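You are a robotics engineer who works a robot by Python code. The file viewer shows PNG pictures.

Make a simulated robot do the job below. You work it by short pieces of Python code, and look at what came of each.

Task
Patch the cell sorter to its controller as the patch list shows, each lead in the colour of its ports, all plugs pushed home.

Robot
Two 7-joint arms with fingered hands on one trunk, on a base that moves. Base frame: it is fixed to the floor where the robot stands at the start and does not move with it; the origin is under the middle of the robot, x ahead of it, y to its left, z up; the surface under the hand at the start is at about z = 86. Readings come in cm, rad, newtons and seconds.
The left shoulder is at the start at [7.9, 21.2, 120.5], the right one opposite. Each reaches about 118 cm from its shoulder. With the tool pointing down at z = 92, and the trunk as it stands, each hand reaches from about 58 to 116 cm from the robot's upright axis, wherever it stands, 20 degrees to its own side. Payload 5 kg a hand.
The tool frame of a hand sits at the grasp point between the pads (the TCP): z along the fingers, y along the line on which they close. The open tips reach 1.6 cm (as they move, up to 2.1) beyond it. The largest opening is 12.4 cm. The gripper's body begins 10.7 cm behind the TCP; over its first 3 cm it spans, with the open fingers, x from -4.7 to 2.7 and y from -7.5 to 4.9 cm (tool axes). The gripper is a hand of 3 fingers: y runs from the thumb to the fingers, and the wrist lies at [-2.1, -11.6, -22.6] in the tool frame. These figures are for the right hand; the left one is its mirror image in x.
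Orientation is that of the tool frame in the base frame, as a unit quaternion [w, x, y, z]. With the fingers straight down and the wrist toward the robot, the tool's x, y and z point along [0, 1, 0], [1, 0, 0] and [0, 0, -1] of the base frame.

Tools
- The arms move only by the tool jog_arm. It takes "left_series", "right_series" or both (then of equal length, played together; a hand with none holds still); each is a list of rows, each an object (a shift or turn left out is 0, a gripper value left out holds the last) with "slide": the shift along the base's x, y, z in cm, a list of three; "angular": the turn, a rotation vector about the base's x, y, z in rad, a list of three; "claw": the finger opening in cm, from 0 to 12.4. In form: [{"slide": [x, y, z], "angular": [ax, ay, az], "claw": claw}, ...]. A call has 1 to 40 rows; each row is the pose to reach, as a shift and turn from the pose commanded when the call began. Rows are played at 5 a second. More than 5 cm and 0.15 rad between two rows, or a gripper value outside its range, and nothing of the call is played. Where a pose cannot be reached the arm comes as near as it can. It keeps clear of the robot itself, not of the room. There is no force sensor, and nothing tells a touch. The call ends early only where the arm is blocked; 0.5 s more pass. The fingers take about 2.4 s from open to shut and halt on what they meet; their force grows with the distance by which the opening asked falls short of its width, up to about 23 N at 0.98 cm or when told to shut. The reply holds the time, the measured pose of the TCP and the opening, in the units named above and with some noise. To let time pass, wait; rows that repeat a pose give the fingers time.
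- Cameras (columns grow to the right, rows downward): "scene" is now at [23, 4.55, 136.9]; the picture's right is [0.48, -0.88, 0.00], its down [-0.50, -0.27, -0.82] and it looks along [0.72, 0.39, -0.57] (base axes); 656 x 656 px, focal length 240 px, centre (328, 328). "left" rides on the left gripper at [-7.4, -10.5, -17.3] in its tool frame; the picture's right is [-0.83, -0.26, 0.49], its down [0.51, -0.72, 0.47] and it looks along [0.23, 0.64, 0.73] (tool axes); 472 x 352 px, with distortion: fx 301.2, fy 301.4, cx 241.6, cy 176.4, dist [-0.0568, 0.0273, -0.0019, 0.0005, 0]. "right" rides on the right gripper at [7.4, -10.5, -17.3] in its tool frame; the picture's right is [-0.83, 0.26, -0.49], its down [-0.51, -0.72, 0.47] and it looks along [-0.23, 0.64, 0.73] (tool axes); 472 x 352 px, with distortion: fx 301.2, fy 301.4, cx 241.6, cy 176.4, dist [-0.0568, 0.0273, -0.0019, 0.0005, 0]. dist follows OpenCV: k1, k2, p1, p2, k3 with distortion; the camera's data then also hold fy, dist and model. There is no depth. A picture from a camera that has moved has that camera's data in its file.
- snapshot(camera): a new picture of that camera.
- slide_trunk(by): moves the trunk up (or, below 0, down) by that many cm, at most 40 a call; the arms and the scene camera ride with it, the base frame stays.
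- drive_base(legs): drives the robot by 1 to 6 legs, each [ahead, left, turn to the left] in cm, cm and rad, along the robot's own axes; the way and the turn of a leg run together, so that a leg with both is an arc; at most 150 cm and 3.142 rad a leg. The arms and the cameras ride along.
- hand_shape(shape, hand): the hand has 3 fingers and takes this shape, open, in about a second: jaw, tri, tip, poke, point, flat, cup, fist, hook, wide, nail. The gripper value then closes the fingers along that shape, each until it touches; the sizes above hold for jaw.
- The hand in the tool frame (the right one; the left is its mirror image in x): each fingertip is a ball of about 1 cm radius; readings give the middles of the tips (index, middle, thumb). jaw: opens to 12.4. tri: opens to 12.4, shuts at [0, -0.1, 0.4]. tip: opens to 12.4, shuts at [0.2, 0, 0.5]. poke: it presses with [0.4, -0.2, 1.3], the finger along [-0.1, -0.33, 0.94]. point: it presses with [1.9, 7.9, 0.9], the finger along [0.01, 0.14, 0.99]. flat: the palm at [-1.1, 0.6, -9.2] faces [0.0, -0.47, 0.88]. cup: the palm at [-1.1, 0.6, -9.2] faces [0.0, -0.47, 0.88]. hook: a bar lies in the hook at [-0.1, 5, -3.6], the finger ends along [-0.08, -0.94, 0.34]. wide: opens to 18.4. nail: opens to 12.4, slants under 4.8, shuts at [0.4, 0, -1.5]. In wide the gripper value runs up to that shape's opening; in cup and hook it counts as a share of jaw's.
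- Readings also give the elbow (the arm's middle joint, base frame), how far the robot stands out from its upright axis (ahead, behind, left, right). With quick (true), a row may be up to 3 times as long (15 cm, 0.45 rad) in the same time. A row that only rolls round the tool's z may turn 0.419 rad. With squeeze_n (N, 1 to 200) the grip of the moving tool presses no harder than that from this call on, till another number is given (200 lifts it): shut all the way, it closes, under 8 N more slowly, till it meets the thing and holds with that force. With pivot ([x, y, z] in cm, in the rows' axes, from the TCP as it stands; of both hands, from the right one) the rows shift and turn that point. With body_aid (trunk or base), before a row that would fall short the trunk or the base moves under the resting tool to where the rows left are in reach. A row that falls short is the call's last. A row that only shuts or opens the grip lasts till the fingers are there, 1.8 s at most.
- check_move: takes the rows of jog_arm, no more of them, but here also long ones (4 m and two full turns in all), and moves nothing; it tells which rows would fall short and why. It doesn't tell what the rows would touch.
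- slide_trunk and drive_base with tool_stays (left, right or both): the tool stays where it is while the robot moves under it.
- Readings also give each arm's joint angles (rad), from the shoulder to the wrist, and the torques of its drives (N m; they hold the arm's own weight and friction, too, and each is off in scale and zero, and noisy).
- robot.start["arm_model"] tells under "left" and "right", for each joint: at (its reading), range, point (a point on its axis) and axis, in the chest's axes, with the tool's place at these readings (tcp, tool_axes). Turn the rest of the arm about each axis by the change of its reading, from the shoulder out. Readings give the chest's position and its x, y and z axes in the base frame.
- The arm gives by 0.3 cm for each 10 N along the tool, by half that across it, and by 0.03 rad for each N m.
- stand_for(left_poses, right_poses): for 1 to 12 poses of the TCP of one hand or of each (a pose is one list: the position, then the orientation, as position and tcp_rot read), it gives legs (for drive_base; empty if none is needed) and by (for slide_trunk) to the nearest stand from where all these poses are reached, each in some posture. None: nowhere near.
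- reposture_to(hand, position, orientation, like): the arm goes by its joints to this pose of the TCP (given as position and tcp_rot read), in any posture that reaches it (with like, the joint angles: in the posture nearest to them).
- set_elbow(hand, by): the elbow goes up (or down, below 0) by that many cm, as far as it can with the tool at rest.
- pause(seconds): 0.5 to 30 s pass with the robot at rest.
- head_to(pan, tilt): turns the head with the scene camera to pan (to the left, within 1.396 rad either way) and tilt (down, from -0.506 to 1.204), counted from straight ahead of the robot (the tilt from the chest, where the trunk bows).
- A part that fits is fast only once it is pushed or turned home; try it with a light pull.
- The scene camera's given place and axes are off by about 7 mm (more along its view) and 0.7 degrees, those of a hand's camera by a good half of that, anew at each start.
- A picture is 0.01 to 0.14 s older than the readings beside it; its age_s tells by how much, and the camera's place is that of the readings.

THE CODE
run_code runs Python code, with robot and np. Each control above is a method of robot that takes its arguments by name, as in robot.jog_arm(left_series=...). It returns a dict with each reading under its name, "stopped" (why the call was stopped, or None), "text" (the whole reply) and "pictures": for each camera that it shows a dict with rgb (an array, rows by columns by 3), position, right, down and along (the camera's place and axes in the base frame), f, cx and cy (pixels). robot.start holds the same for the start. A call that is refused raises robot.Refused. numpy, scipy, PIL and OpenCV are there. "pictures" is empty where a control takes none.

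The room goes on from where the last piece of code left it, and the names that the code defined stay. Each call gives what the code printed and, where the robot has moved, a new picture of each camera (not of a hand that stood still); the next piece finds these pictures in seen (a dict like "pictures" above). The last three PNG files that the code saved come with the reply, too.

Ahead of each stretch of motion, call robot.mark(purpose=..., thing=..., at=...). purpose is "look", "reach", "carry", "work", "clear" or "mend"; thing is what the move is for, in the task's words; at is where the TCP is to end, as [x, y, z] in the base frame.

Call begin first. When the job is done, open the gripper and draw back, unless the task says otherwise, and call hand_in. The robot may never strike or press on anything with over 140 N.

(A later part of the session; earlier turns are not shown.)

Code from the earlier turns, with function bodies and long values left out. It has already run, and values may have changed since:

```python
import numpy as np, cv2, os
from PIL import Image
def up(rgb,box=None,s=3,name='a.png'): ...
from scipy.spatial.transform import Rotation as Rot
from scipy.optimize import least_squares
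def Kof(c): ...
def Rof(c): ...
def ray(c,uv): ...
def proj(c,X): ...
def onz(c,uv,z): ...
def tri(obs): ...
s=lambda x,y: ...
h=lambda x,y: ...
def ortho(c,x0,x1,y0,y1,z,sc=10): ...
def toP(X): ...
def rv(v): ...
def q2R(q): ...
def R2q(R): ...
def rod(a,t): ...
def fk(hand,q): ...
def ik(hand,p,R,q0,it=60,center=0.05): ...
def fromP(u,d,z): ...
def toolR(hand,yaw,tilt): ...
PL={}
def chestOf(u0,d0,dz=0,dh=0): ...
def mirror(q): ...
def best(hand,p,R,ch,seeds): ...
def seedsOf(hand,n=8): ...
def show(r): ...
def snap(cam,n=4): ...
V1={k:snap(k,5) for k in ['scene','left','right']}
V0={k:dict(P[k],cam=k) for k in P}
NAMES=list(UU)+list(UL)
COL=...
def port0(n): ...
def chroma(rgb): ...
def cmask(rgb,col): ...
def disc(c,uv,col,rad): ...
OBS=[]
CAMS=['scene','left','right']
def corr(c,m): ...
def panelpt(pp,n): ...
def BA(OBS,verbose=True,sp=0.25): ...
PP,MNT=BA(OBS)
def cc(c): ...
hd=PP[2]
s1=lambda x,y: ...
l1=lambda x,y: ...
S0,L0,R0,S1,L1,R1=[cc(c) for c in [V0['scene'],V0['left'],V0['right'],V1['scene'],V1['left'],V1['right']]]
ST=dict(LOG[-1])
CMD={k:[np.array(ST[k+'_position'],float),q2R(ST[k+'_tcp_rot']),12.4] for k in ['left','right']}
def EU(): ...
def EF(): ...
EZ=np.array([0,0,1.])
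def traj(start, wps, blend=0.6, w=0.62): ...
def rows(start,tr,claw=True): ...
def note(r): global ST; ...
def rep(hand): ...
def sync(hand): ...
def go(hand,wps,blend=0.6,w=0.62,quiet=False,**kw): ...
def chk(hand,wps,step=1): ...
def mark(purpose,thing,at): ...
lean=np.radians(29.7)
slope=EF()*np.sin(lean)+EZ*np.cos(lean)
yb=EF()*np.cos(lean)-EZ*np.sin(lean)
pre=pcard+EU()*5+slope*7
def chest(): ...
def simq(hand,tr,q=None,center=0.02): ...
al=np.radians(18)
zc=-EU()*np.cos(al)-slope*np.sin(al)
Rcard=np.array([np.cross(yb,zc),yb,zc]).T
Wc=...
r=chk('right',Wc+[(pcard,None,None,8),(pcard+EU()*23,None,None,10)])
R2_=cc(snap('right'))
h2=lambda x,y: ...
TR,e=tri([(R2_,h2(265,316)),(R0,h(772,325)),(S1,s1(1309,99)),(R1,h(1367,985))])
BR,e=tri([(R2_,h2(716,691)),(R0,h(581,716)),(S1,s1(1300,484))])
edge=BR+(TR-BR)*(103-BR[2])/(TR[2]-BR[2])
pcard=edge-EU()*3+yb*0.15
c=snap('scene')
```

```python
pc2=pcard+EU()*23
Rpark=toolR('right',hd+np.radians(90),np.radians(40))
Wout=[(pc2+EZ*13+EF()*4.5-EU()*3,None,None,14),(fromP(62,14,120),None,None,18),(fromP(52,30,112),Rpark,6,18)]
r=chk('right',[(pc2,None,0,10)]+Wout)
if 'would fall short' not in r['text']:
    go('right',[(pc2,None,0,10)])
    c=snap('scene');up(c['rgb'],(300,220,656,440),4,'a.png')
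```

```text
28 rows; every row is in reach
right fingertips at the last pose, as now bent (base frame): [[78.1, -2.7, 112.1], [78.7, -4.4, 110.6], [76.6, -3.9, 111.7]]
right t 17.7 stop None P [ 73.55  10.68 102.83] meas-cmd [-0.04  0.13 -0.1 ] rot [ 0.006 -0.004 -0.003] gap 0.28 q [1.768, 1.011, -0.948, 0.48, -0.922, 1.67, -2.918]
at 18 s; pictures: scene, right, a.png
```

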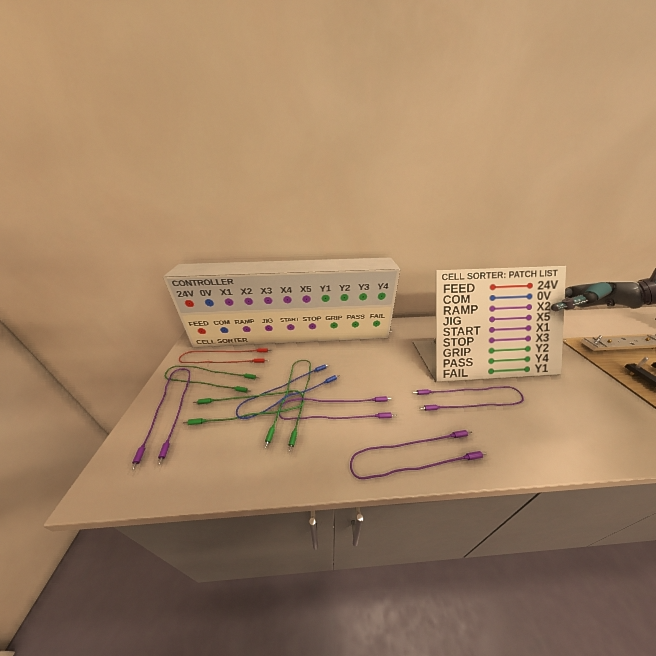

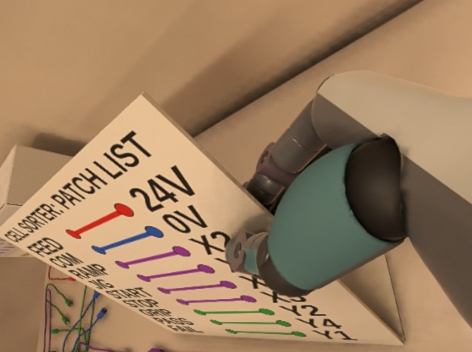

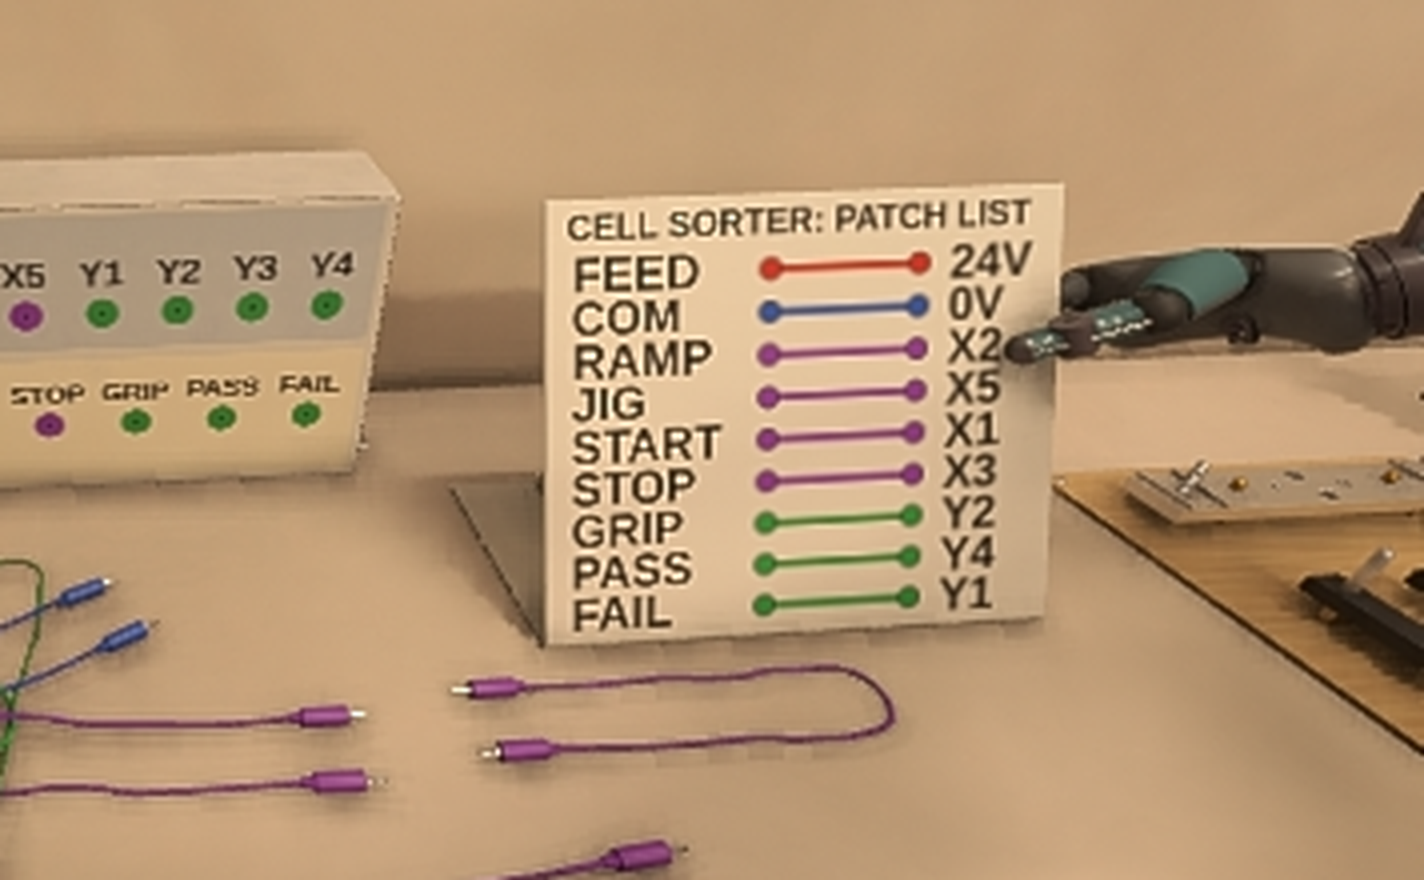

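```python
mark('clear','patch list card',fromP(52,30,112))
go('right',[(None,None,10,5,1.2),(pc2+EZ*13+EF()*4.5-EU()*3,None,11,12)]+Wout[1:],squeeze_n=200)
mark('reach','red lead',PL['red2'][0])
r=robot.hand_shape(shape='tip',hand='left');note(r);print(r['left_fingertips'],r['left_finger_gap'])
c=snap('left');up(c['rgb'],None,2,'a.png')
c=snap('scene');up(c['rgb'],(300,150,656,480),3,'b.png')
```

```text
right t 26.3 stop None P [ 52.01  30.02 111.8 ] meas-cmd [ 0.01  0.02 -0.2 ] rot [-0.003 -0.009 -0.004] gap 5.68 q [1.642, 1.77, -1.033, 2.023, -0.977, 0.813, -2.813]
[[0.03, 7.02, 0.35], [1.29, -0.37, -5.08], [0.01, -7.16, 0.18]] 11.65
at 28 s; pictures: scene, right, left, a.png, b.png
```

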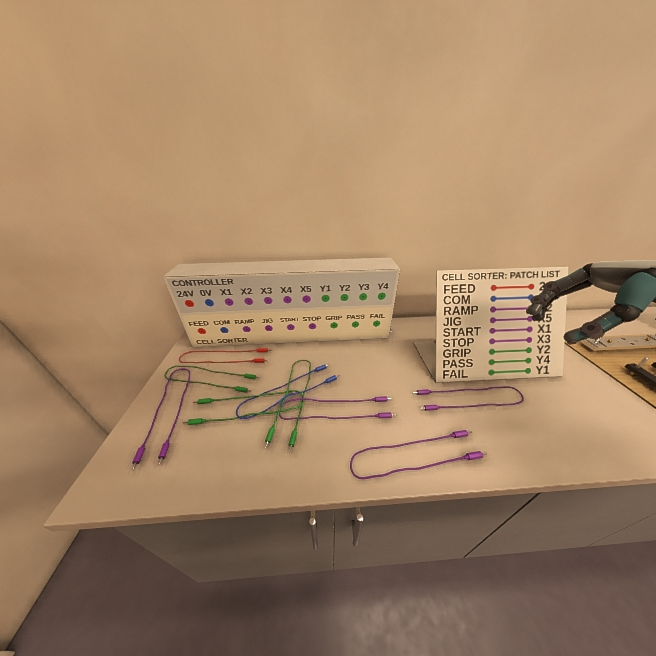

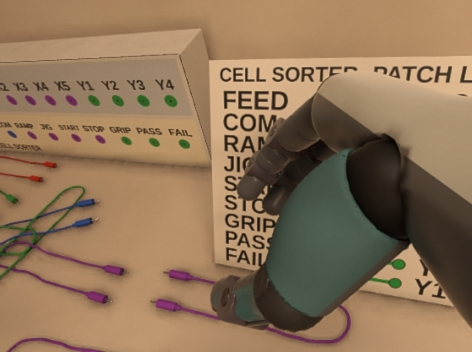

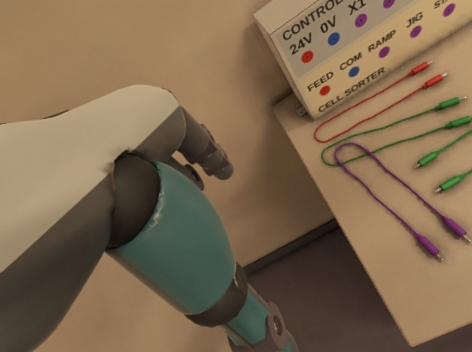

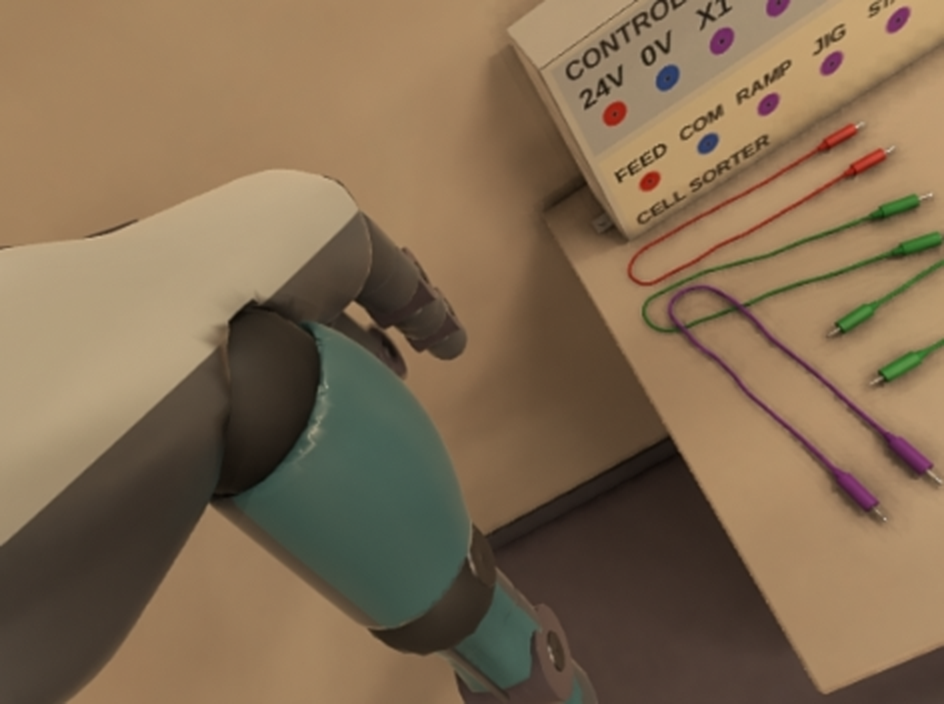

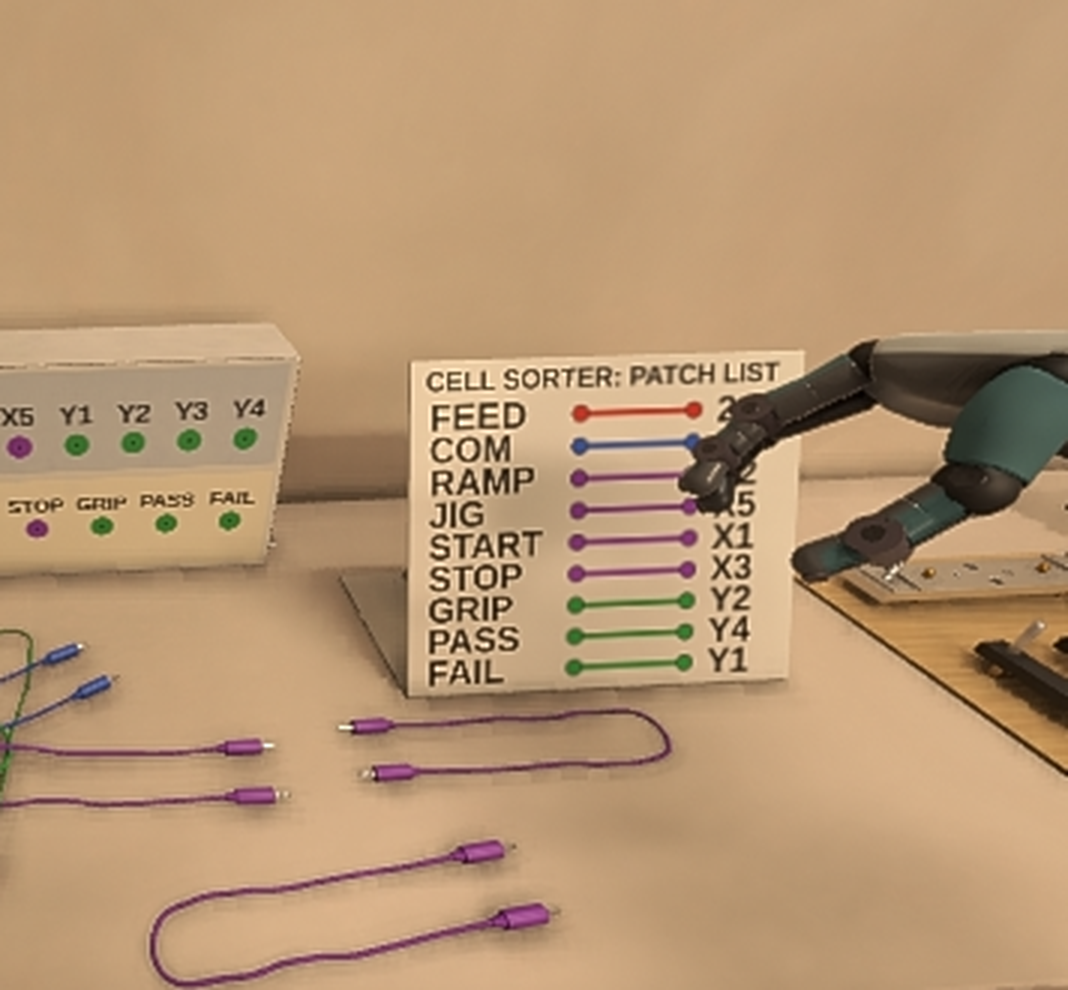

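```python
CMD['left'][2]=12.4
TH=np.radians(45)
def Rg(hand,yawdeg,tilt=None,rolldeg=0):
    # yaw relative to panel normal; roll>0 brings the wrist over the plug (thumb up)
    yaw=hd+np.radians(yawdeg);R=toolR(hand,yaw,TH if tilt is None else np.radians(tilt));a=np.array([np.cos(yaw),np.sin(yaw),0])
    return rv(a*np.radians(rolldeg)*(-1 if hand=='left' else 1))@R
print(Rg('left',0,45,30)@np.array([2.1,-11.6,-22.6])@np.array([EU(),-EF(),EZ]).T)
for roll in [0,20,40]:
    W=[(fromP(-14,14,100),Rg('left',-86),4,20),(fromP(-9.4,8.7,87.7),None,None,10),(fromP(-12,10,96),None,None,10),(fromP(-27.8,6,93.4),Rg('left',0,45,roll),None,15),(fromP(17,4,103.4),None,None,15)]
    tr=traj(CMD['left'],W,blend=0.02);o=simq('left',tr)
    print('roll',roll)
    for i in range(0,len(o),5): print('  ',toP(tr[i][0]).round(0),o[i][0].round(2),round(o[i][1],1),toP(o[i][3][3]).round(0))
    chk('left',W)
```

```text
[ 2.798 17.466 18.354]
roll 0
   [-42.  37. 121.] [ 0.    1.39  1.21  2.17  1.58 -1.62  0.48] 0.0 [-61.  80. 115.]
   [-29.  26. 111.] [-0.12  1.56  0.89  2.17  1.57 -1.04  0.81] 0.0 [-61.  75. 121.]
   [-16.  15. 101.] [-0.37  1.95  0.66  2.04  1.47 -0.29  1.22] 0.0 [-57.  61. 131.]
   [-11.  11.  92.] [-0.72  2.08  0.84  1.91  0.97 -0.17  1.7 ] 0.0 [-54.  54. 127.]
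   [-11.   9.  92.] [-0.71  2.13  0.8   1.88  0.88 -0.14  1.82] 0.0 [-52.  52. 127.]
   [-16.   9.  95.] [-0.76  1.99  0.98  2.02  0.58 -0.52  2.22] 0.0 [-56.  57. 125.]
   [-22.   7.  94.] [-0.8   2.06  1.    2.09  0.44 -1.13  2.76] 0.0 [-54.  54. 125.]
   [-26.   6.  94.] [-0.98  2.21  1.2   1.97  0.58 -1.64  3.  ] 0.5 [-49.  47. 122.]
   [-12.   5.  97.] [-1.1   2.45  1.43  1.92  0.61 -1.89  3.  ] 0.7 [-41.  40. 118.]
   [  3.   5. 100.] [-1.13  2.57  1.54  1.8   0.65 -2.01  3.  ] 14.1 [-36.  37. 117.]
   [ 17.   4. 103.] [-1.04  2.57  1.51  1.71  0.81 -2.01  3.  ] 35.4 [-36.  37. 121.]
54 rows; every row is in reach
left fingertips at the last pose, as now bent (base frame): [[90.4, 44.3, 103.1], [87.6, 35.6, 106.4], [94.5, 30.6, 103.2]]
roll 20
   [-42.  37. 121.] [ 0.    1.39  1.21  2.17  1.58 -1.62  0.48] 0.0 [-61.  80. 115.]
   [-29.  26. 111.] [-0.12  1.56  0.88  2.17  1.57 -1.04  0.81] 0.0 [-61.  75. 121.]
   [-15.  15. 101.] [-0.38  1.95  0.66  2.04  1.47 -0.28  1.22] 0.0 [-57.  61. 131.]
   [-11.  11.  92.] [-0.73  2.08  0.85  1.91  0.96 -0.17  1.7 ] 0.0 [-54.  53. 126.]
   [-11.   9.  92.] [-0.7   2.13  0.8   1.88  0.89 -0.13  1.81] 0.0 [-52.  52. 128.]
   [-16.   9.  95.] [-0.75  1.99  0.96  2.    0.69 -0.46  2.19] 0.0 [-56.  57. 125.]
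   [-22.   7.  94.] [-0.79  2.01  1.    2.05  0.59 -0.93  2.77] 0.0 [-55.  56. 125.]
   [-26.   6.  94.] [-1.02  2.09  1.32  1.97  0.74 -1.38  3.  ] 1.9 [-53.  52. 121.]
   [-12.   5.  97.] [-1.15  2.33  1.62  1.97  0.72 -1.68  3.  ] 6.0 [-45.  43. 117.]
   [  3.   5. 100.] [-1.15  2.57  1.74  1.86  0.71 -1.9   3.  ] 10.5 [-36.  37. 117.]
   [ 17.   4. 103.] [-1.15  2.57  1.75  1.74  0.78 -2.01  3.  ] 31.2 [-36.  37. 117.]
54 rows; every row is in reach
left fingertips at the last pose, as now bent (base frame): [[90.5, 43.8, 100.7], [87.3, 36.7, 106.4], [94.4, 31.0, 105.7]]
roll 40
   [-42.  37. 121.] [ 0.    1.39  1.21  2.17  1.58 -1.62  0.48] 0.0 [-61.  80. 115.]
   [-29.  26. 111.] [-0.12  1.56  0.89  2.17  1.57 -1.04  0.81] 0.0 [-61.  75. 121.]
   [-16.  15. 101.] [-0.37  1.95  0.66  2.04  1.47 -0.29  1.22] 0.0 [-57.  61. 131.]
   [-11.  11.  92.] [-0.72  2.08  0.85  1.91  0.97 -0.17  1.7 ] 0.0 [-54.  54. 127.]
   [-11.   9.  92.] [-0.71  2.13  0.8   1.88  0.88 -0.14  1.82] 0.0 [-52.  52. 127.]
   [-15.   9.  95.] [-0.71  2.    0.91  1.96  0.84 -0.36  2.09] 0.0 [-56.  57. 126.]
   [-21.   8.  94.] [-0.76  1.96  0.98  2.    0.75 -0.68  2.69] 0.0 [-56.  58. 125.]
   [-27.   6.  93.] [-0.89  1.98  1.17  1.95  0.94 -1.    3.  ] 1.8 [-56.  57. 123.]
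   [-15.   5.  96.] [-1.15  2.16  1.64  1.99  0.89 -1.34  3.  ] 9.3 [-51.  49. 118.]
   [ -0.   5. 100.] [-1.15  2.46  1.81  1.95  0.82 -1.62  3.  ] 18.5 [-41.  40. 117.]
   [ 14.   4. 103.] [-1.15  2.57  1.89  1.82  0.8  -1.8   3.  ] 24.0 [-36.  37. 117.]
55 rows; every row is in reach
left fingertips at the last pose, as now bent (base frame): [[90.9, 42.6, 98.6], [87.0, 37.6, 105.9], [94.0, 32.2, 107.8]]
at 31 s; pictures: scene
```

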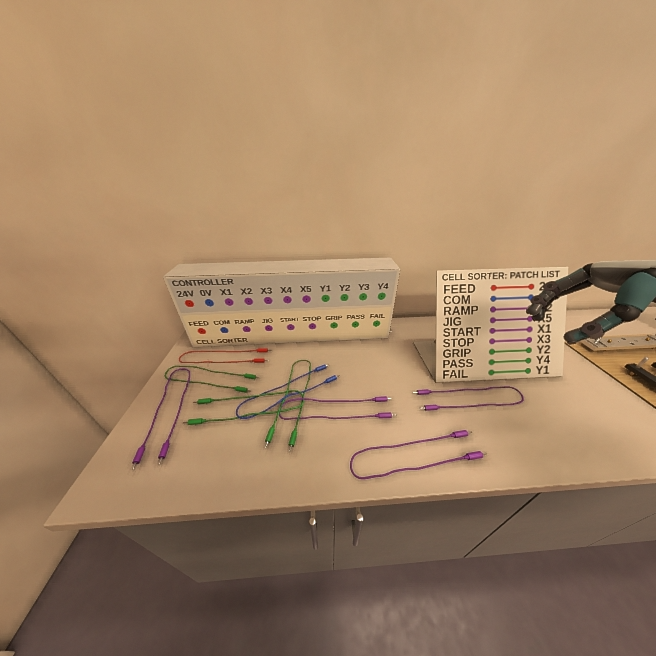

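```python
def solve(hand,p,R,seed):
    pc,Rc=chest();q,e,mg,pts=ik(hand,Rc.T@(p-pc),Rc.T@R,seed,it=80,center=0.03);return q,e,pts@Rc.T+pc
pt=fromP(-19,22,110);Rt=Rg('left',-86)
q,e,pts=solve('left',pt,Rt,[1.8,1.3,-1.2,1.9,-1.0,1.0,-2.5]);print(q,e,toP(pts[3]),toP(pts[5]))
qs=np.array(ST['left_joint angles']);pc,Rc=chest()
for f in np.linspace(0,1,7):
    t,R,pts,_=fk('left',qs+(q-qs)*f);print(toP(Rc@t+pc).round(0),toP(Rc@pts[3]+pc).round(0),toP(Rc@pts[5]+pc).round(0))
W=[(fromP(-9.4,8.7,87.7),None,None,10),(fromP(-12,10,96),None,None,10),(fromP(-27.8,6,93.4),Rg('left',0,45,0),None,15),(fromP(17,4,103.4),None,None,15)]
tr=traj([pt,Rt,4],W,blend=0.02);o=simq('left',tr,q)
for i in range(0,len(o),5): print('  ',toP(tr[i][0]).round(0),o[i][0].round(2),round(o[i][1],1),toP(o[i][3][3]).round(0))
qA=q
```

```text
[ 1.646  1.476 -1.011  2.164 -1.548  0.722 -2.1  ] 2.038985763318819e-14 [-60.78   70.811 118.976] [-35.59   34.779 124.437]
[-45.  39. 122.] [-61.  80. 115.] [-47.  51. 145.]
[-51.  26. 127.] [-61.  77. 115.] [-45.  46. 142.]
[-52.  19. 138.] [-61.  75. 115.] [-42.  42. 138.]
[-42.  17. 147.] [-61.  73. 116.] [-40.  39. 135.]
[-27.  19. 146.] [-61.  72. 117.] [-38.  37. 132.]
[-15.  21. 130.] [-61.  71. 118.] [-36.  36. 128.]
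[-19.  22. 110.] [-61.  71. 119.] [-36.  35. 124.]
   [-18.  21. 108.] [ 1.63  1.45 -1.02  2.15 -1.59  0.71 -2.08] 0.0 [-61.  70. 118.]
   [-15.  16. 100.] [ 1.55  1.3  -1.09  2.06 -1.79  0.64 -2.02] 0.0 [-59.  64. 114.]
   [-11.  11.  92.] [ 1.52  1.15 -1.17  1.93 -1.93  0.56 -1.98] 0.0 [-56.  59. 109.]
   [-11.   9.  92.] [ 1.56  1.11 -1.22  1.87 -1.92  0.55 -1.99] 0.0 [-55.  57. 109.]
   [-15.   9.  95.] [ 1.52  1.18 -1.12  2.02 -2.35  0.74 -1.42] 0.0 [-56.  60. 110.]
   [-22.   7.  94.] [ 1.45  1.1  -1.08  2.09 -2.77  1.28 -0.82] 0.0 [-54.  58. 107.]
   [-27.   6.  94.] [ 1.89  0.97 -1.6   1.97 -2.68  1.72 -0.28] 0.0 [-50.  49. 115.]
   [-12.   5.  97.] [ 2.25  0.65 -1.98  1.93 -2.38  1.77  0.03] 0.0 [-39.  39. 126.]
   [  2.   5. 100.] [ 2.39  0.31 -2.07  1.78 -2.11  1.76  0.17] 0.0 [-25.  34. 133.]
   [ 17.   4. 103.] [ 2.43  0.01 -2.05  1.53 -1.94  1.76  0.16] 0.0 [-10.  33. 135.]
at 31 s; pictures: none, as the robot has not moved
```

```python
mark('reach','red lead',PL['red2'][0])
try:
    r=robot.reposture_to(hand='left',position=[float(x) for x in pt],orientation=R2q(Rt),like=[float(x) for x in qA]);note(r)
    CMD['left']=[pt.copy(),Rt.copy(),12.4];rep('left');print(toP(ST['left_elbow']),ST['chest position'])
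except robot.Refused as e: print('refused',e)
```

```text
left t 37.9 stop None P [-18.95  22.06 110.04] meas-cmd [0.05 0.06 0.04] rot [ 0.002 -0.001 -0.006] gap 11.65 q [1.595, 1.475, -0.958, 2.166, -1.55, 0.724, -2.105]
[-61.108  70.773 118.79 ] [15.81, 23.6, 121.55]
at 38 s; pictures: scene, left
```

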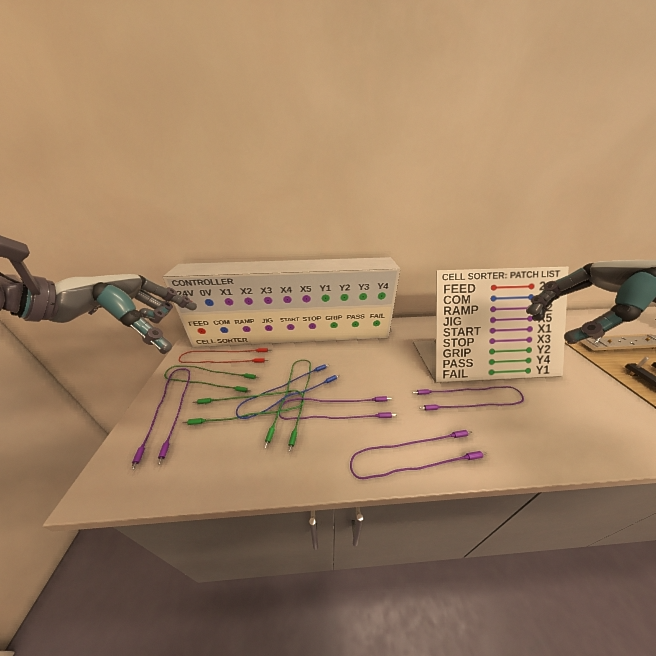

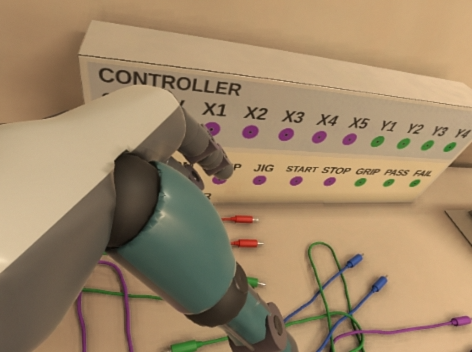

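```python
def port(n): return panelpt(PP,n)
def detect(c,skip=(),tol=3.0):
    c2=cc(c);o={}
    for n in NAMES:
        if n in skip: continue
        X=port(n);dist=(X-c2['position'])@c2['along'];H,W=c['rgb'].shape[:2]
        if dist<5: continue
        q=(X-c2['position'])@Rof(c2)
        if abs(q[0]/q[2])>1.4 or abs(q[1]/q[2])>1.4: continue
        uv=proj(c2,X)[0]
        if not(0<uv[0]<W and 0<uv[1]<H):continue
        t=np.linspace(0,2*np.pi,40,endpoint=False);rim=proj(c2,X+RD*(np.cos(t)[:,None]*EU()+np.sin(t)[:,None]*EZ)).astype(np.float32)
        M=cv2.moments(rim);area=M['m00'];cen=np.array([M['m10'],M['m01']])/area
        d=disc(c,cen,COL[n],np.sqrt(area/np.pi))
        if d and abs(d[1]/area-1)<0.14 and np.linalg.norm(d[0]-cen)<max(tol,0.7*c['f']/dist): o[n]=d[0]-(cen-uv)
        if d and DBG: print(n,round(d[1]/area,2),(d[0]-cen).round(1),end='; ')
    return o
RD=1.25;DBG=True
V2={k:snap(k) for k in CAMS}
for k,c in V2.items():
    print('\n',k);o=detect(c);OBS.append((c,o));print(list(o))
DBG=False
PP,MNT=BA(OBS);C0=np.array([PP[0],PP[1],0]);hd=PP[2]
up(V2['left']['rgb'],(180,170,472,352),5,'a.png')
```

```text
scene
0V 0.91 [ 0.2 -0.1]; X1 0.93 [ 0.2 -0.1]; X2 0.92 [0.1 0. ]; X3 0.92 [0.1 0. ]; X4 0.92 [ 0.1 -0.1]; X5 0.95 [-0.  -0.1]; Y1 0.92 [ 0. -0.]; Y2 0.9 [-0. -0.]; Y3 0.92 [-0.1 -0.2]; Y4 0.91 [-0.1 -0.1]; FEED 0.88 [ 0.2 -0.1]; COM 0.9 [ 0.1 -0.1]; RAMP 0.9 [ 0.1 -0. ]; JIG 0.88 [ 0.1 -0.1]; START 0.9 [ 0.  -0.1]; STOP 0.88 [-0.  -0.1]; GRIP 0.88 [-0.1 -0.1]; PASS 0.84 [-0.  -0.2]; FAIL 0.87 [-0.1 -0.1]; ['0V', 'X1', 'X2', 'X3', 'X4', 'X5', 'Y1', 'Y2', 'Y3', 'Y4', 'FEED', 'COM', 'RAMP', 'JIG', 'START', 'STOP', 'GRIP', 'FAIL']

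 left
X1 0.75 [0.  1.8]; X2 0.91 [-1.3  2. ]; X3 0.91 [-1.4  1.9]; X4 0.92 [-1.4  1.8]; X5 0.93 [-1.4  1.6]; Y1 0.91 [-1.4  1.5]; Y2 0.93 [-1.3  1.5]; Y3 0.91 [-1.3  1.4]; Y4 0.88 [-1.3  1.3]; RAMP 0.66 [-1.9  2.7]; JIG 0.88 [-1.2  1.7]; START 0.9 [-1.3  1.6]; STOP 0.89 [-1.3  1.4]; GRIP 0.9 [-1.4  1.4]; PASS 0.88 [-1.3  1.3]; FAIL 0.88 [-1.3  1.1]; ['X2', 'X3', 'X4', 'X5', 'Y1', 'Y2', 'Y3', 'Y4', 'JIG', 'START', 'STOP', 'GRIP', 'PASS', 'FAIL']

 right
X2 0.9 [2.6 0.5]; X3 0.89 [2.7 0.5]; X4 0.91 [2.8 0.6]; X5 0.94 [2.8 0.6]; Y1 0.94 [2.9 0.5]; Y2 0.94 [3.2 0.7]; Y3 0.93 [3.3 0.7]; Y4 0.94 [3.6 0.8]; RAMP 0.86 [2.4 0.5]; JIG 0.86 [2.6 0.6]; START 0.88 [2.6 0.6]; STOP 0.9 [2.8 0.7]; GRIP 0.9 [2.9 0.8]; PASS 0.91 [3.1 0.8]; FAIL 0.91 [3.2 0.9]; ['X2', 'X3', 'X4', 'X5', 'Y1', 'Y2', 'Y3', 'Y4', 'START', 'STOP', 'GRIP', 'PASS', 'FAIL']
panel [ 91.219  54.691   0.3   102.73   92.721   5.696   6.999   0.   ] [0.2   0.119 0.002 0.115 0.122 0.012 0.015 0.016]
scene [ 0.302  0.28  -0.67   0.002 -0.     0.009] [0.231 0.269 0.214 0.003 0.003 0.002]
left [-0.185 -0.004  0.016 -0.003 -0.    -0.001] [0.145 0.154 0.171 0.002 0.002 0.002]
right [-0.045  0.324  0.711 -0.002 -0.     0.003] [0.153 0.17  0.18  0.002 0.002 0.002]
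odo [ 0.009  0.009 -0.   ] cost 13.90225036508449 286
at 42 s; pictures: a.png
```

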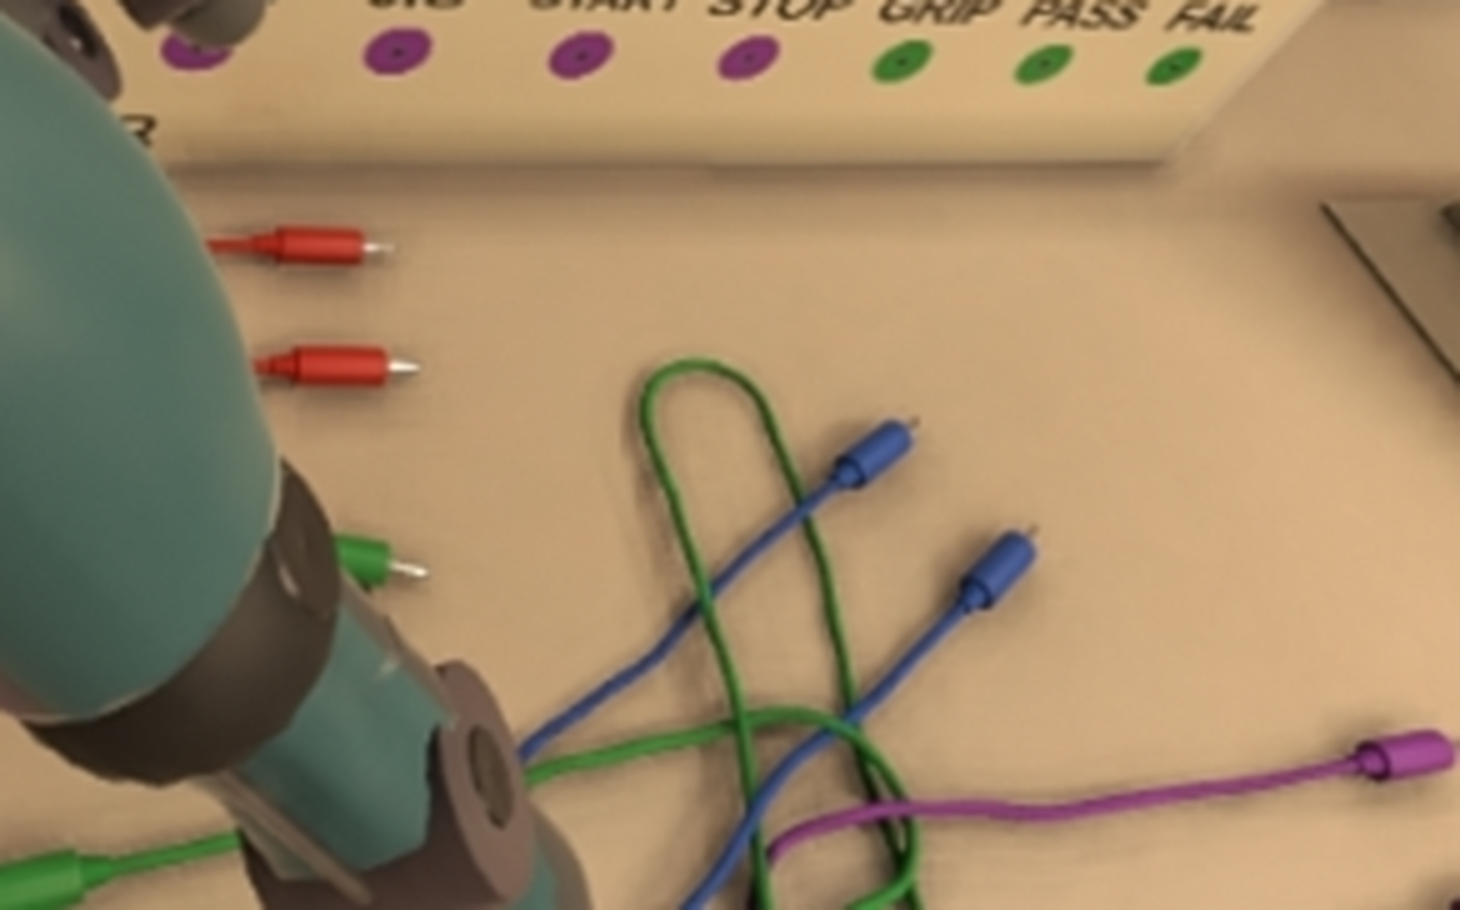

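```python
RD=1.2
S0,L0,R0,S1,L1,R1=[cc(c) for c in [V0['scene'],V0['left'],V0['right'],V1['scene'],V1['left'],V1['right']]]
L2=cc(V2['left']);l2=lambda x,y:(180+x/5-0.5,170+y/5-0.5)
for n,o in [('red1',[(S1,s1(534,385)),(R1,h(281,627)),(L1,l1(763,270)),(L2,l2(319,246))]),('red2',[(S1,s1(523,421)),(R1,h(231,690)),(L1,l1(818,321)),(L2,l2(341,366))]),('b1',[(S1,s1(742,447)),(R1,h(483,892)),(L0,h(963,409)),(L2,l2(874,455))]),('panel BL',[(S1,s1(290,373)),(L1,l1(338,479))])]:
    X,e=tri(o);print(n,toP(X),e)
    if n=='red2':Xr=X
A,B=onz(L2,l2(255,367),Xr[2]),onz(L2,l2(418,367),Xr[2]);yw=np.degrees(np.arctan2(*(B-A)[[1,0]])-hd);print(yw,toP(A),toP(B))
Rr2=Rg('left',yw)
go('left',[(Xr+EZ*10-EF()*3-EU()*2,Rr2,4,14),(Xr+EZ*4.5,None,3.2,9)])
print(ST['left_fingertips'],toP(ST['left_elbow']))
V3=snap('left');up(V3['rgb'],(150,120,400,352),5,'a.png')
up(snap('scene')['rgb'],(60,220,360,440),4,'b.png')
```

```text
red1 [-9.179  4.065 87.208] [0.2, 0.5, 0.6, 0.7]
red2 [-9.457  8.793 87.123] [0.0, 0.3, 0.5, 0.5]
b1 [ 9.254 13.167 86.825] [0.4, 0.4, 0.3, 0.9]
panel BL [-32.706  -0.072  86.72 ] [0.2, 0.3]
-92.99822955967952 [-12.391   8.76   87.123] [-6.877  9.049 87.123]
left t 46.7 stop None P [-9.43  8.86 91.69] meas-cmd [0.02 0.07 0.07] rot [-0.005  0.002  0.005] gap 3.15 q [1.517, 1.049, -1.124, 1.801, -1.703, 0.609, -2.288]
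[[-0.07, 2.61, 0.49], [1.31, -0.38, -5.67], [0.08, -2.73, 0.33]] [-53.373  55.297 107.09 ]
at 47 s; pictures: scene, left, a.png, b.png
```

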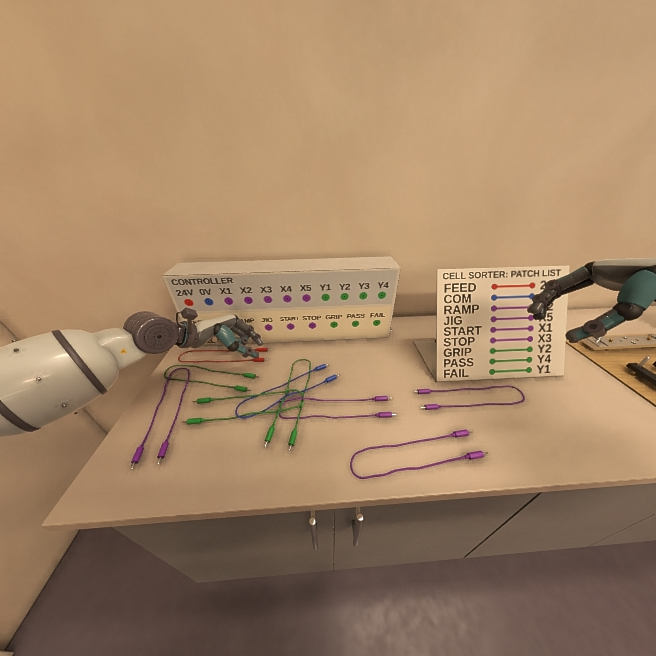

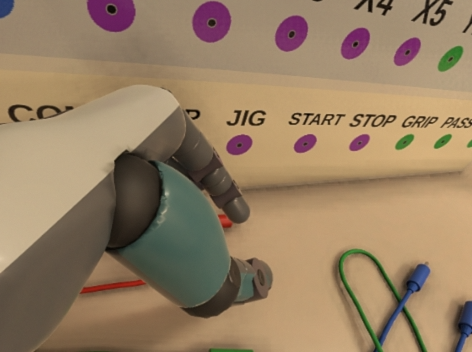

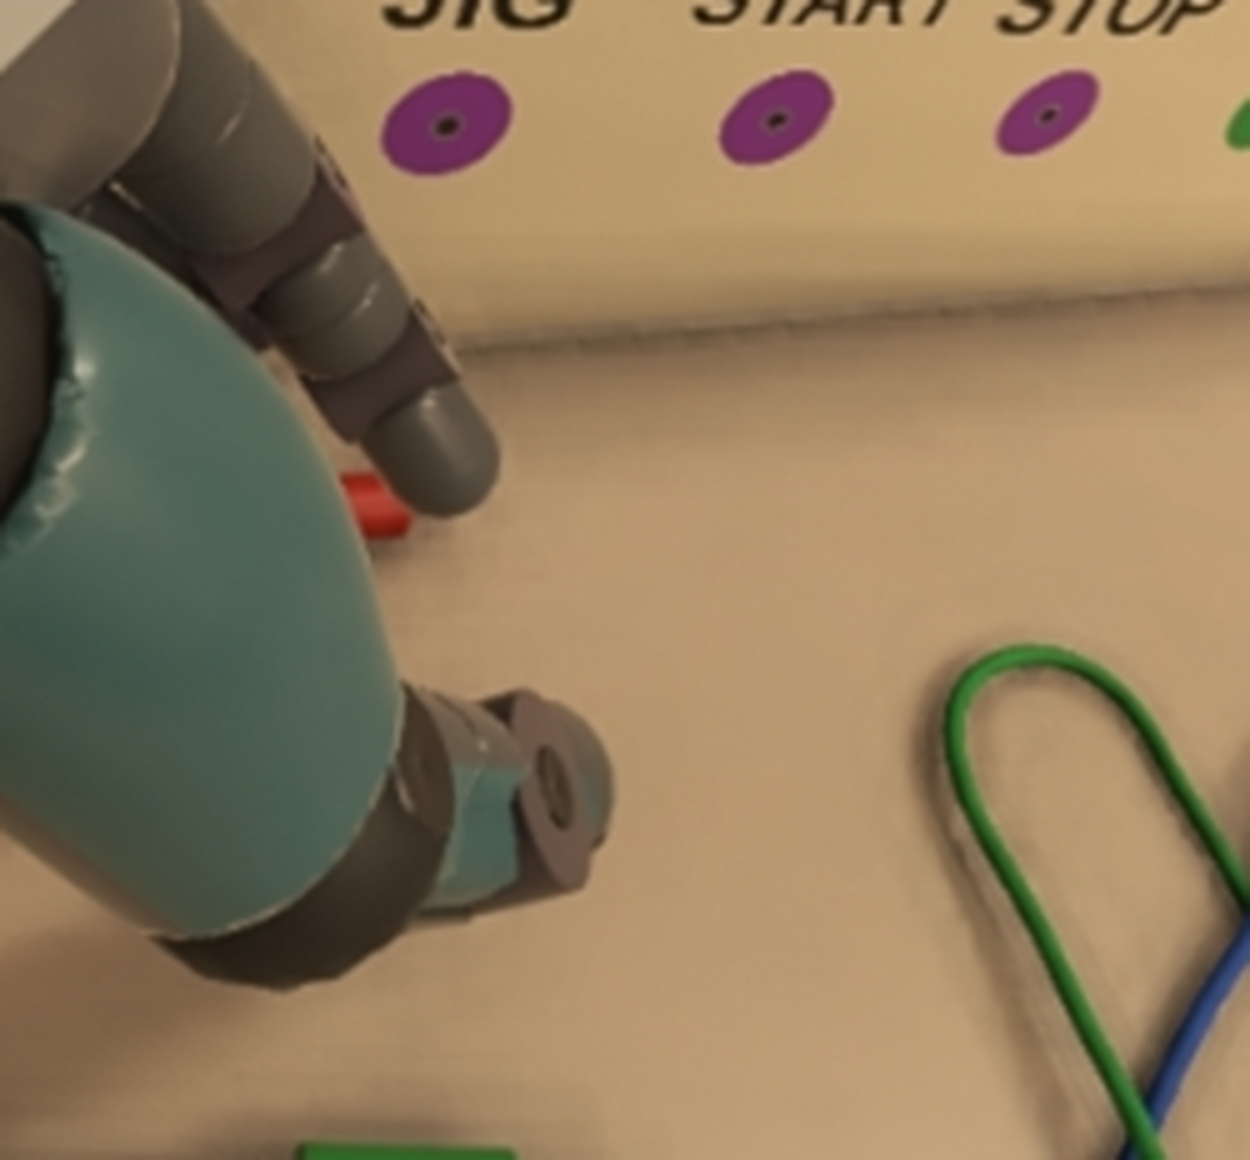

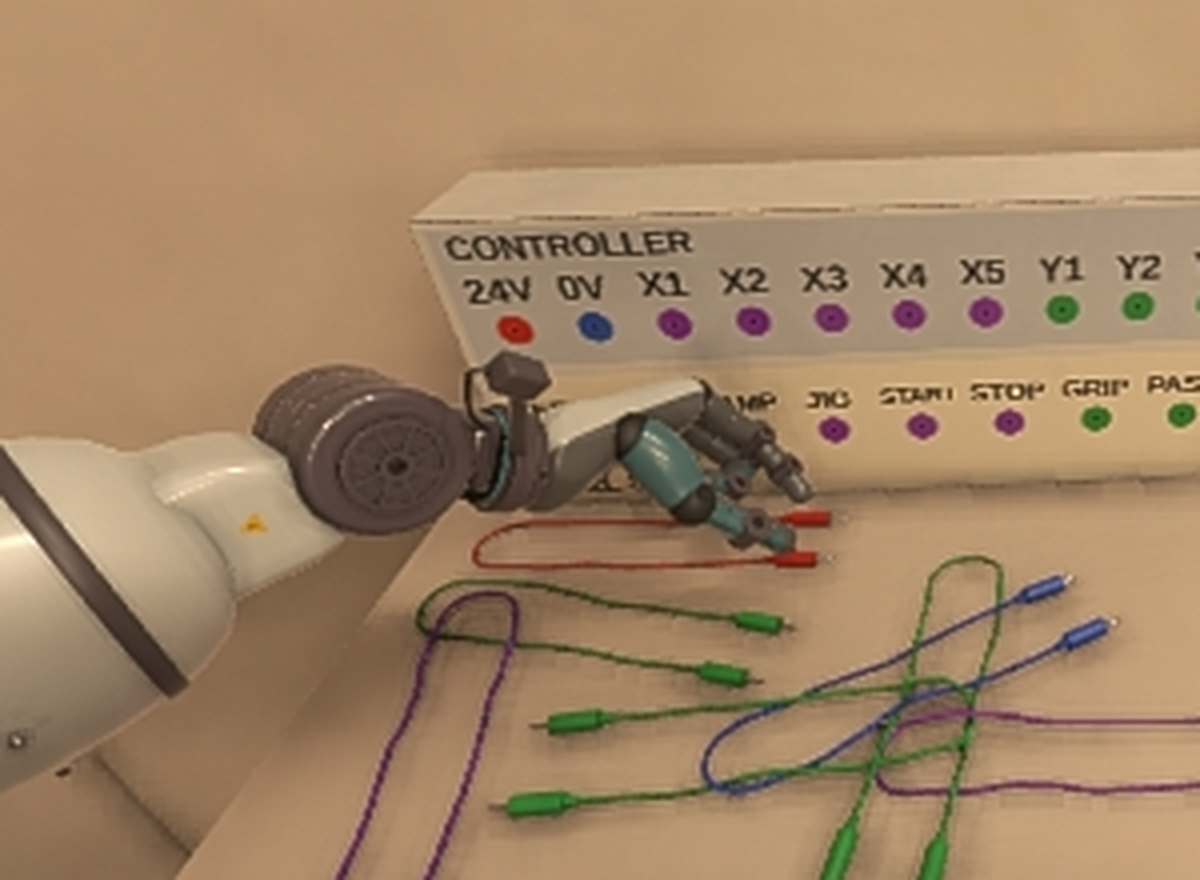

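```python
def BA(OBS,verbose=True,sp=0.2):
    obs=[(c,o) for c,o in OBS if len(o)];nv=len(obs)
    x0=np.r_[PP,np.concatenate([MNT[k] for k in CAMS]),np.zeros(3+6*nv)]
    def res(x):
        pp=x[:8];out=[[pp[7]/0.005,(pp[5]-5.7)/0.004,(pp[6]-7)/0.005,(pp[3]-pp[4]-10)/0.01]]
        for j,k in enumerate(CAMS):
            m=x[8+6*j:14+6*j];out+=[m[:3]/(0.5 if j==0 else 0.28),m[3:]/(0.008 if j==0 else 0.0045)]
        od=x[26:29];out+=[od/[0.2,0.2,0.003]]
        for i,(c,o) in enumerate(obs):
            j=CAMS.index(c['cam']);e=x[29+6*i:35+6*i];out+=[e[:3]/0.07,e[3:]/0.0012]
            c2=corr(c,x[8+6*j:14+6*j]+e);X=np.array([panelpt(pp,n) for n in o])
            if c.get('old'): X=X@rv([0,0,od[2]]).T+[od[0],od[1],0]
            out.append(((proj(c2,X)-np.array(list(o.values())))/sp).ravel())
        return np.concatenate(out)
    sol=least_squares(res,x0,loss='soft_l1',f_scale=2,x_scale='jac');x=sol.x
    sd=np.sqrt(np.diag(np.linalg.inv(sol.jac.T@sol.jac)))
    if verbose:
        print('panel',x[:8],sd[:8]);
        for j,k in enumerate(CAMS):print(k,x[8+6*j:14+6*j],sd[8+6*j:14+6*j])
        print('cost',sol.cost,len(sol.fun),'last view',x[-6:])
    return x[:8],{k:x[8+6*j:14+6*j] for j,k in enumerate(CAMS)}
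o=detect(V3);print(list(o));OBS.append((V3,o))
PP,MNT=BA(OBS);C0=np.array([PP[0],PP[1],0]);hd=PP[2]
# nominal camera in tool frame
for V,hand,st in [(V0['left'],'left',robot.start),(V0['right'],'right',robot.start),(V3,'left',ST),(V2['right'],'right',ST)]:
    R=q2R(st[hand+'_tcp_rot']);print(hand,R.T@(V['position']-st[hand+'_position']),(R.T@Rof(V)).T.ravel())
def tool2w(hand,x,st=None):
    st=st or ST;return np.array(st[hand+'_position'])+np.array(x)@q2R(st[hand+'_tcp_rot']).T
def overlay(c,pts,box,sc,name,rad=None):
    im=np.array(Image.fromarray(c['rgb']).crop(box).resize((int((box[2]-box[0])*sc),int((box[3]-box[1])*sc)),Image.BICUBIC))
    for i,uv in enumerate(pts):
        q=((uv+0.5-box[:2])*sc-0.5);qi=tuple(int(round(v*16)) for v in q)
        cv2.circle(im,qi,16*2,(255,255,0),-1,cv2.LINE_AA,4)
        if rad is not None and rad[i]: cv2.circle(im,qi,int(rad[i]*sc*16),(0,255,255),1,cv2.LINE_AA,4)
    Image.fromarray(im).save(name)
L3=cc(V3);tips=tool2w('left',ST['left_fingertips']);uv=proj(L3,tips)
overlay(V3,uv,np.array([200,180,300,310]),9,'a.png',[0.9*301/np.linalg.norm(t-L3['position']) for t in tips])
S0,L0,R0,S1,L1,R1=[cc(c) for c in [V0['scene'],V0['left'],V0['right'],V1['scene'],V1['left'],V1['right']]];L2=cc(V2['left'])
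for n,o in [('red1',[(S1,s1(534,385)),(R1,h(281,627)),(L1,l1(763,270)),(L2,l2(319,246))]),('red2',[(S1,s1(523,421)),(R1,h(231,690)),(L1,l1(818,321)),(L2,l2(341,366))]),('b1',[(S1,s1(742,447)),(R1,h(483,892)),(L0,h(963,409)),(L2,l2(874,455))])]:
    X,e=tri(o);print(n,toP(X),e)
for uv in [(470,351),(1240,286)]:
    o,v=ray(L3,(150+uv[0]/5-.5,120+uv[1]/5-.5));print(toP(o+v*((C0-o)@EF())/(v@EF())))
```

```text
['X3', 'X4', 'X5', 'Y1', 'JIG', 'START', 'STOP', 'GRIP', 'PASS']
panel [ 91.196  54.693   0.3   102.694  92.687   5.698   7.     -0.   ] [0.187 0.111 0.002 0.108 0.108 0.003 0.004 0.005]
scene [ 0.308  0.348 -0.678  0.002 -0.001  0.009] [0.208 0.243 0.192 0.003 0.002 0.001]
left [-0.233 -0.038  0.027 -0.004  0.001 -0.001] [0.122 0.148 0.166 0.001 0.001 0.001]
right [-0.057  0.372  0.713 -0.002 -0.     0.003] [0.132 0.167 0.17  0.002 0.002 0.002]
cost 18.174862945125298 313 last view [ 0.    -0.032 -0.012 -0.     0.001  0.   ]
left [ -7.18 -10.35 -17.39] [-0.83  -0.263  0.492  0.509 -0.72   0.472  0.23   0.642  0.731]
right [  7.215 -10.425 -17.335] [-0.83   0.263 -0.492 -0.508 -0.721  0.471 -0.231  0.641  0.732]
left [ -7.314 -10.363 -17.34 ] [-0.829 -0.263  0.494  0.509 -0.721  0.471  0.232  0.642  0.731]
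right [  7.454 -10.383 -17.365] [-0.83   0.26  -0.493 -0.506 -0.723  0.47  -0.234  0.64   0.732]
red1 [-9.169  4.072 87.192] [0.3, 0.5, 0.6, 0.6]
red2 [-9.446  8.797 87.106] [0.1, 0.4, 0.5, 0.4]
b1 [ 9.261 13.179 86.812] [0.4, 0.4, 0.3, 0.9]
[-4.853  0.    86.322]
[18.185 -0.    86.3  ]
at 47 s; pictures: a.png
```

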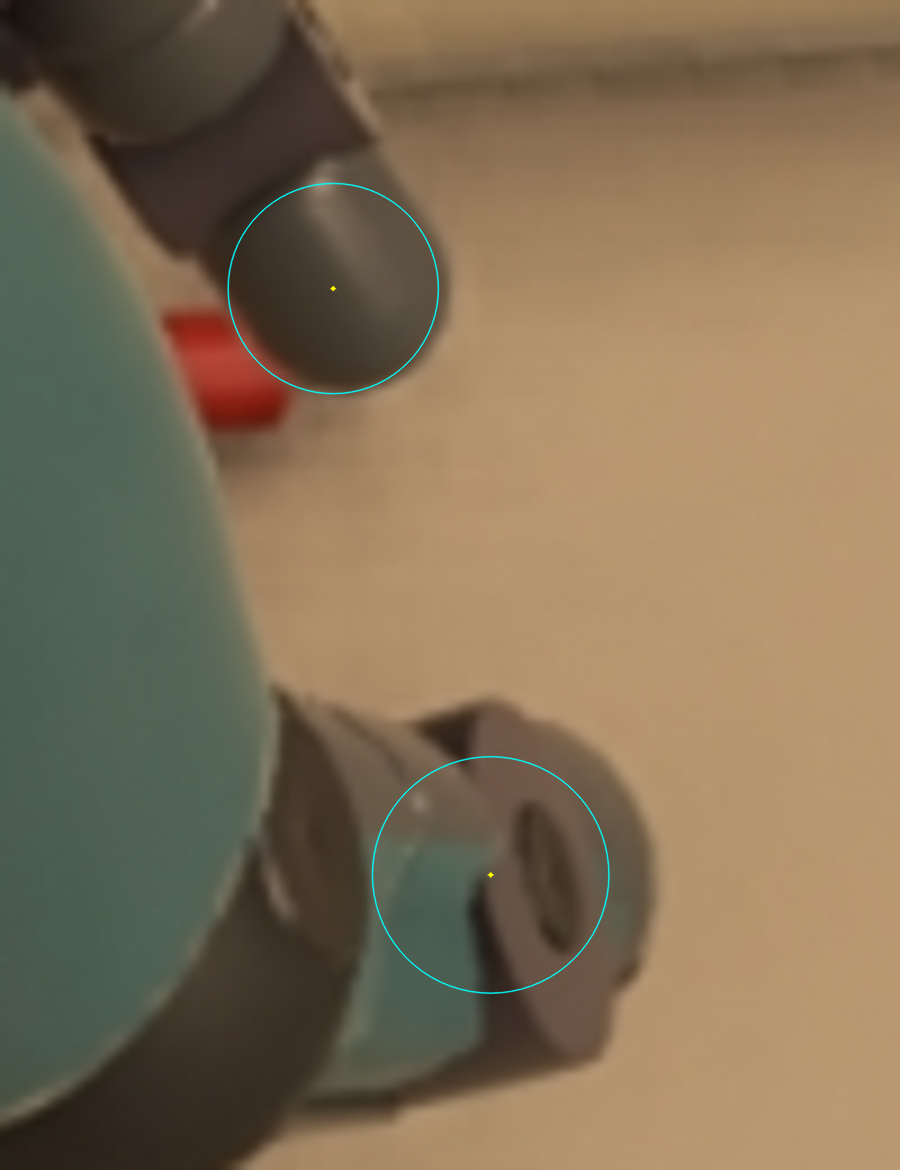

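```python
ZT=86.25
def adir(yawdeg): y=hd+np.radians(yawdeg);return np.array([np.cos(y),np.sin(y),0])
Xr=onz(L2,l2(341,366),87.0);print(toP(Xr),toP(onz(L1,l1(818,321),87.0)),toP(onz(R1,h(231,690),87.0)))
Xr=fromP(-9.42,8.76,87.0)
pg=Xr-adir(yw)*0.65;pg[2]=87.75
print(ST['left_joint torques'])
go('left',[(pg+EZ*1.0,None,3.2,7),(pg,None,3.2,2.5)])
print(ST['left_fingertips'],ST['left_joint torques'])
V4=snap('left');up(V4['rgb'],(190,180,350,320),7,'a.png')
up(snap('scene')['rgb'],(180,300,300,390),9,'b.png')
```

```text
[-9.457  8.794 87.   ] [-9.352  8.587 87.   ] [-9.404  8.793 87.   ]
[32.2, 14.02, 20.06, 4.99, 0.28, -1.53, -0.17]
left t 48.4 stop None P [-10.08   8.83  87.92] meas-cmd [-0.02  0.11  0.17] rot [-0.005  0.002  0.005] gap 3.15 q [1.466, 1.04, -1.141, 1.765, -1.691, 0.553, -2.347]
[[-0.07, 2.61, 0.49], [1.31, -0.38, -5.67], [0.08, -2.73, 0.33]] [31.45, 13.42, 19.2, 5.64, 0.35, -1.53, -0.19]
at 48 s; pictures: scene, left, a.png, b.png
```

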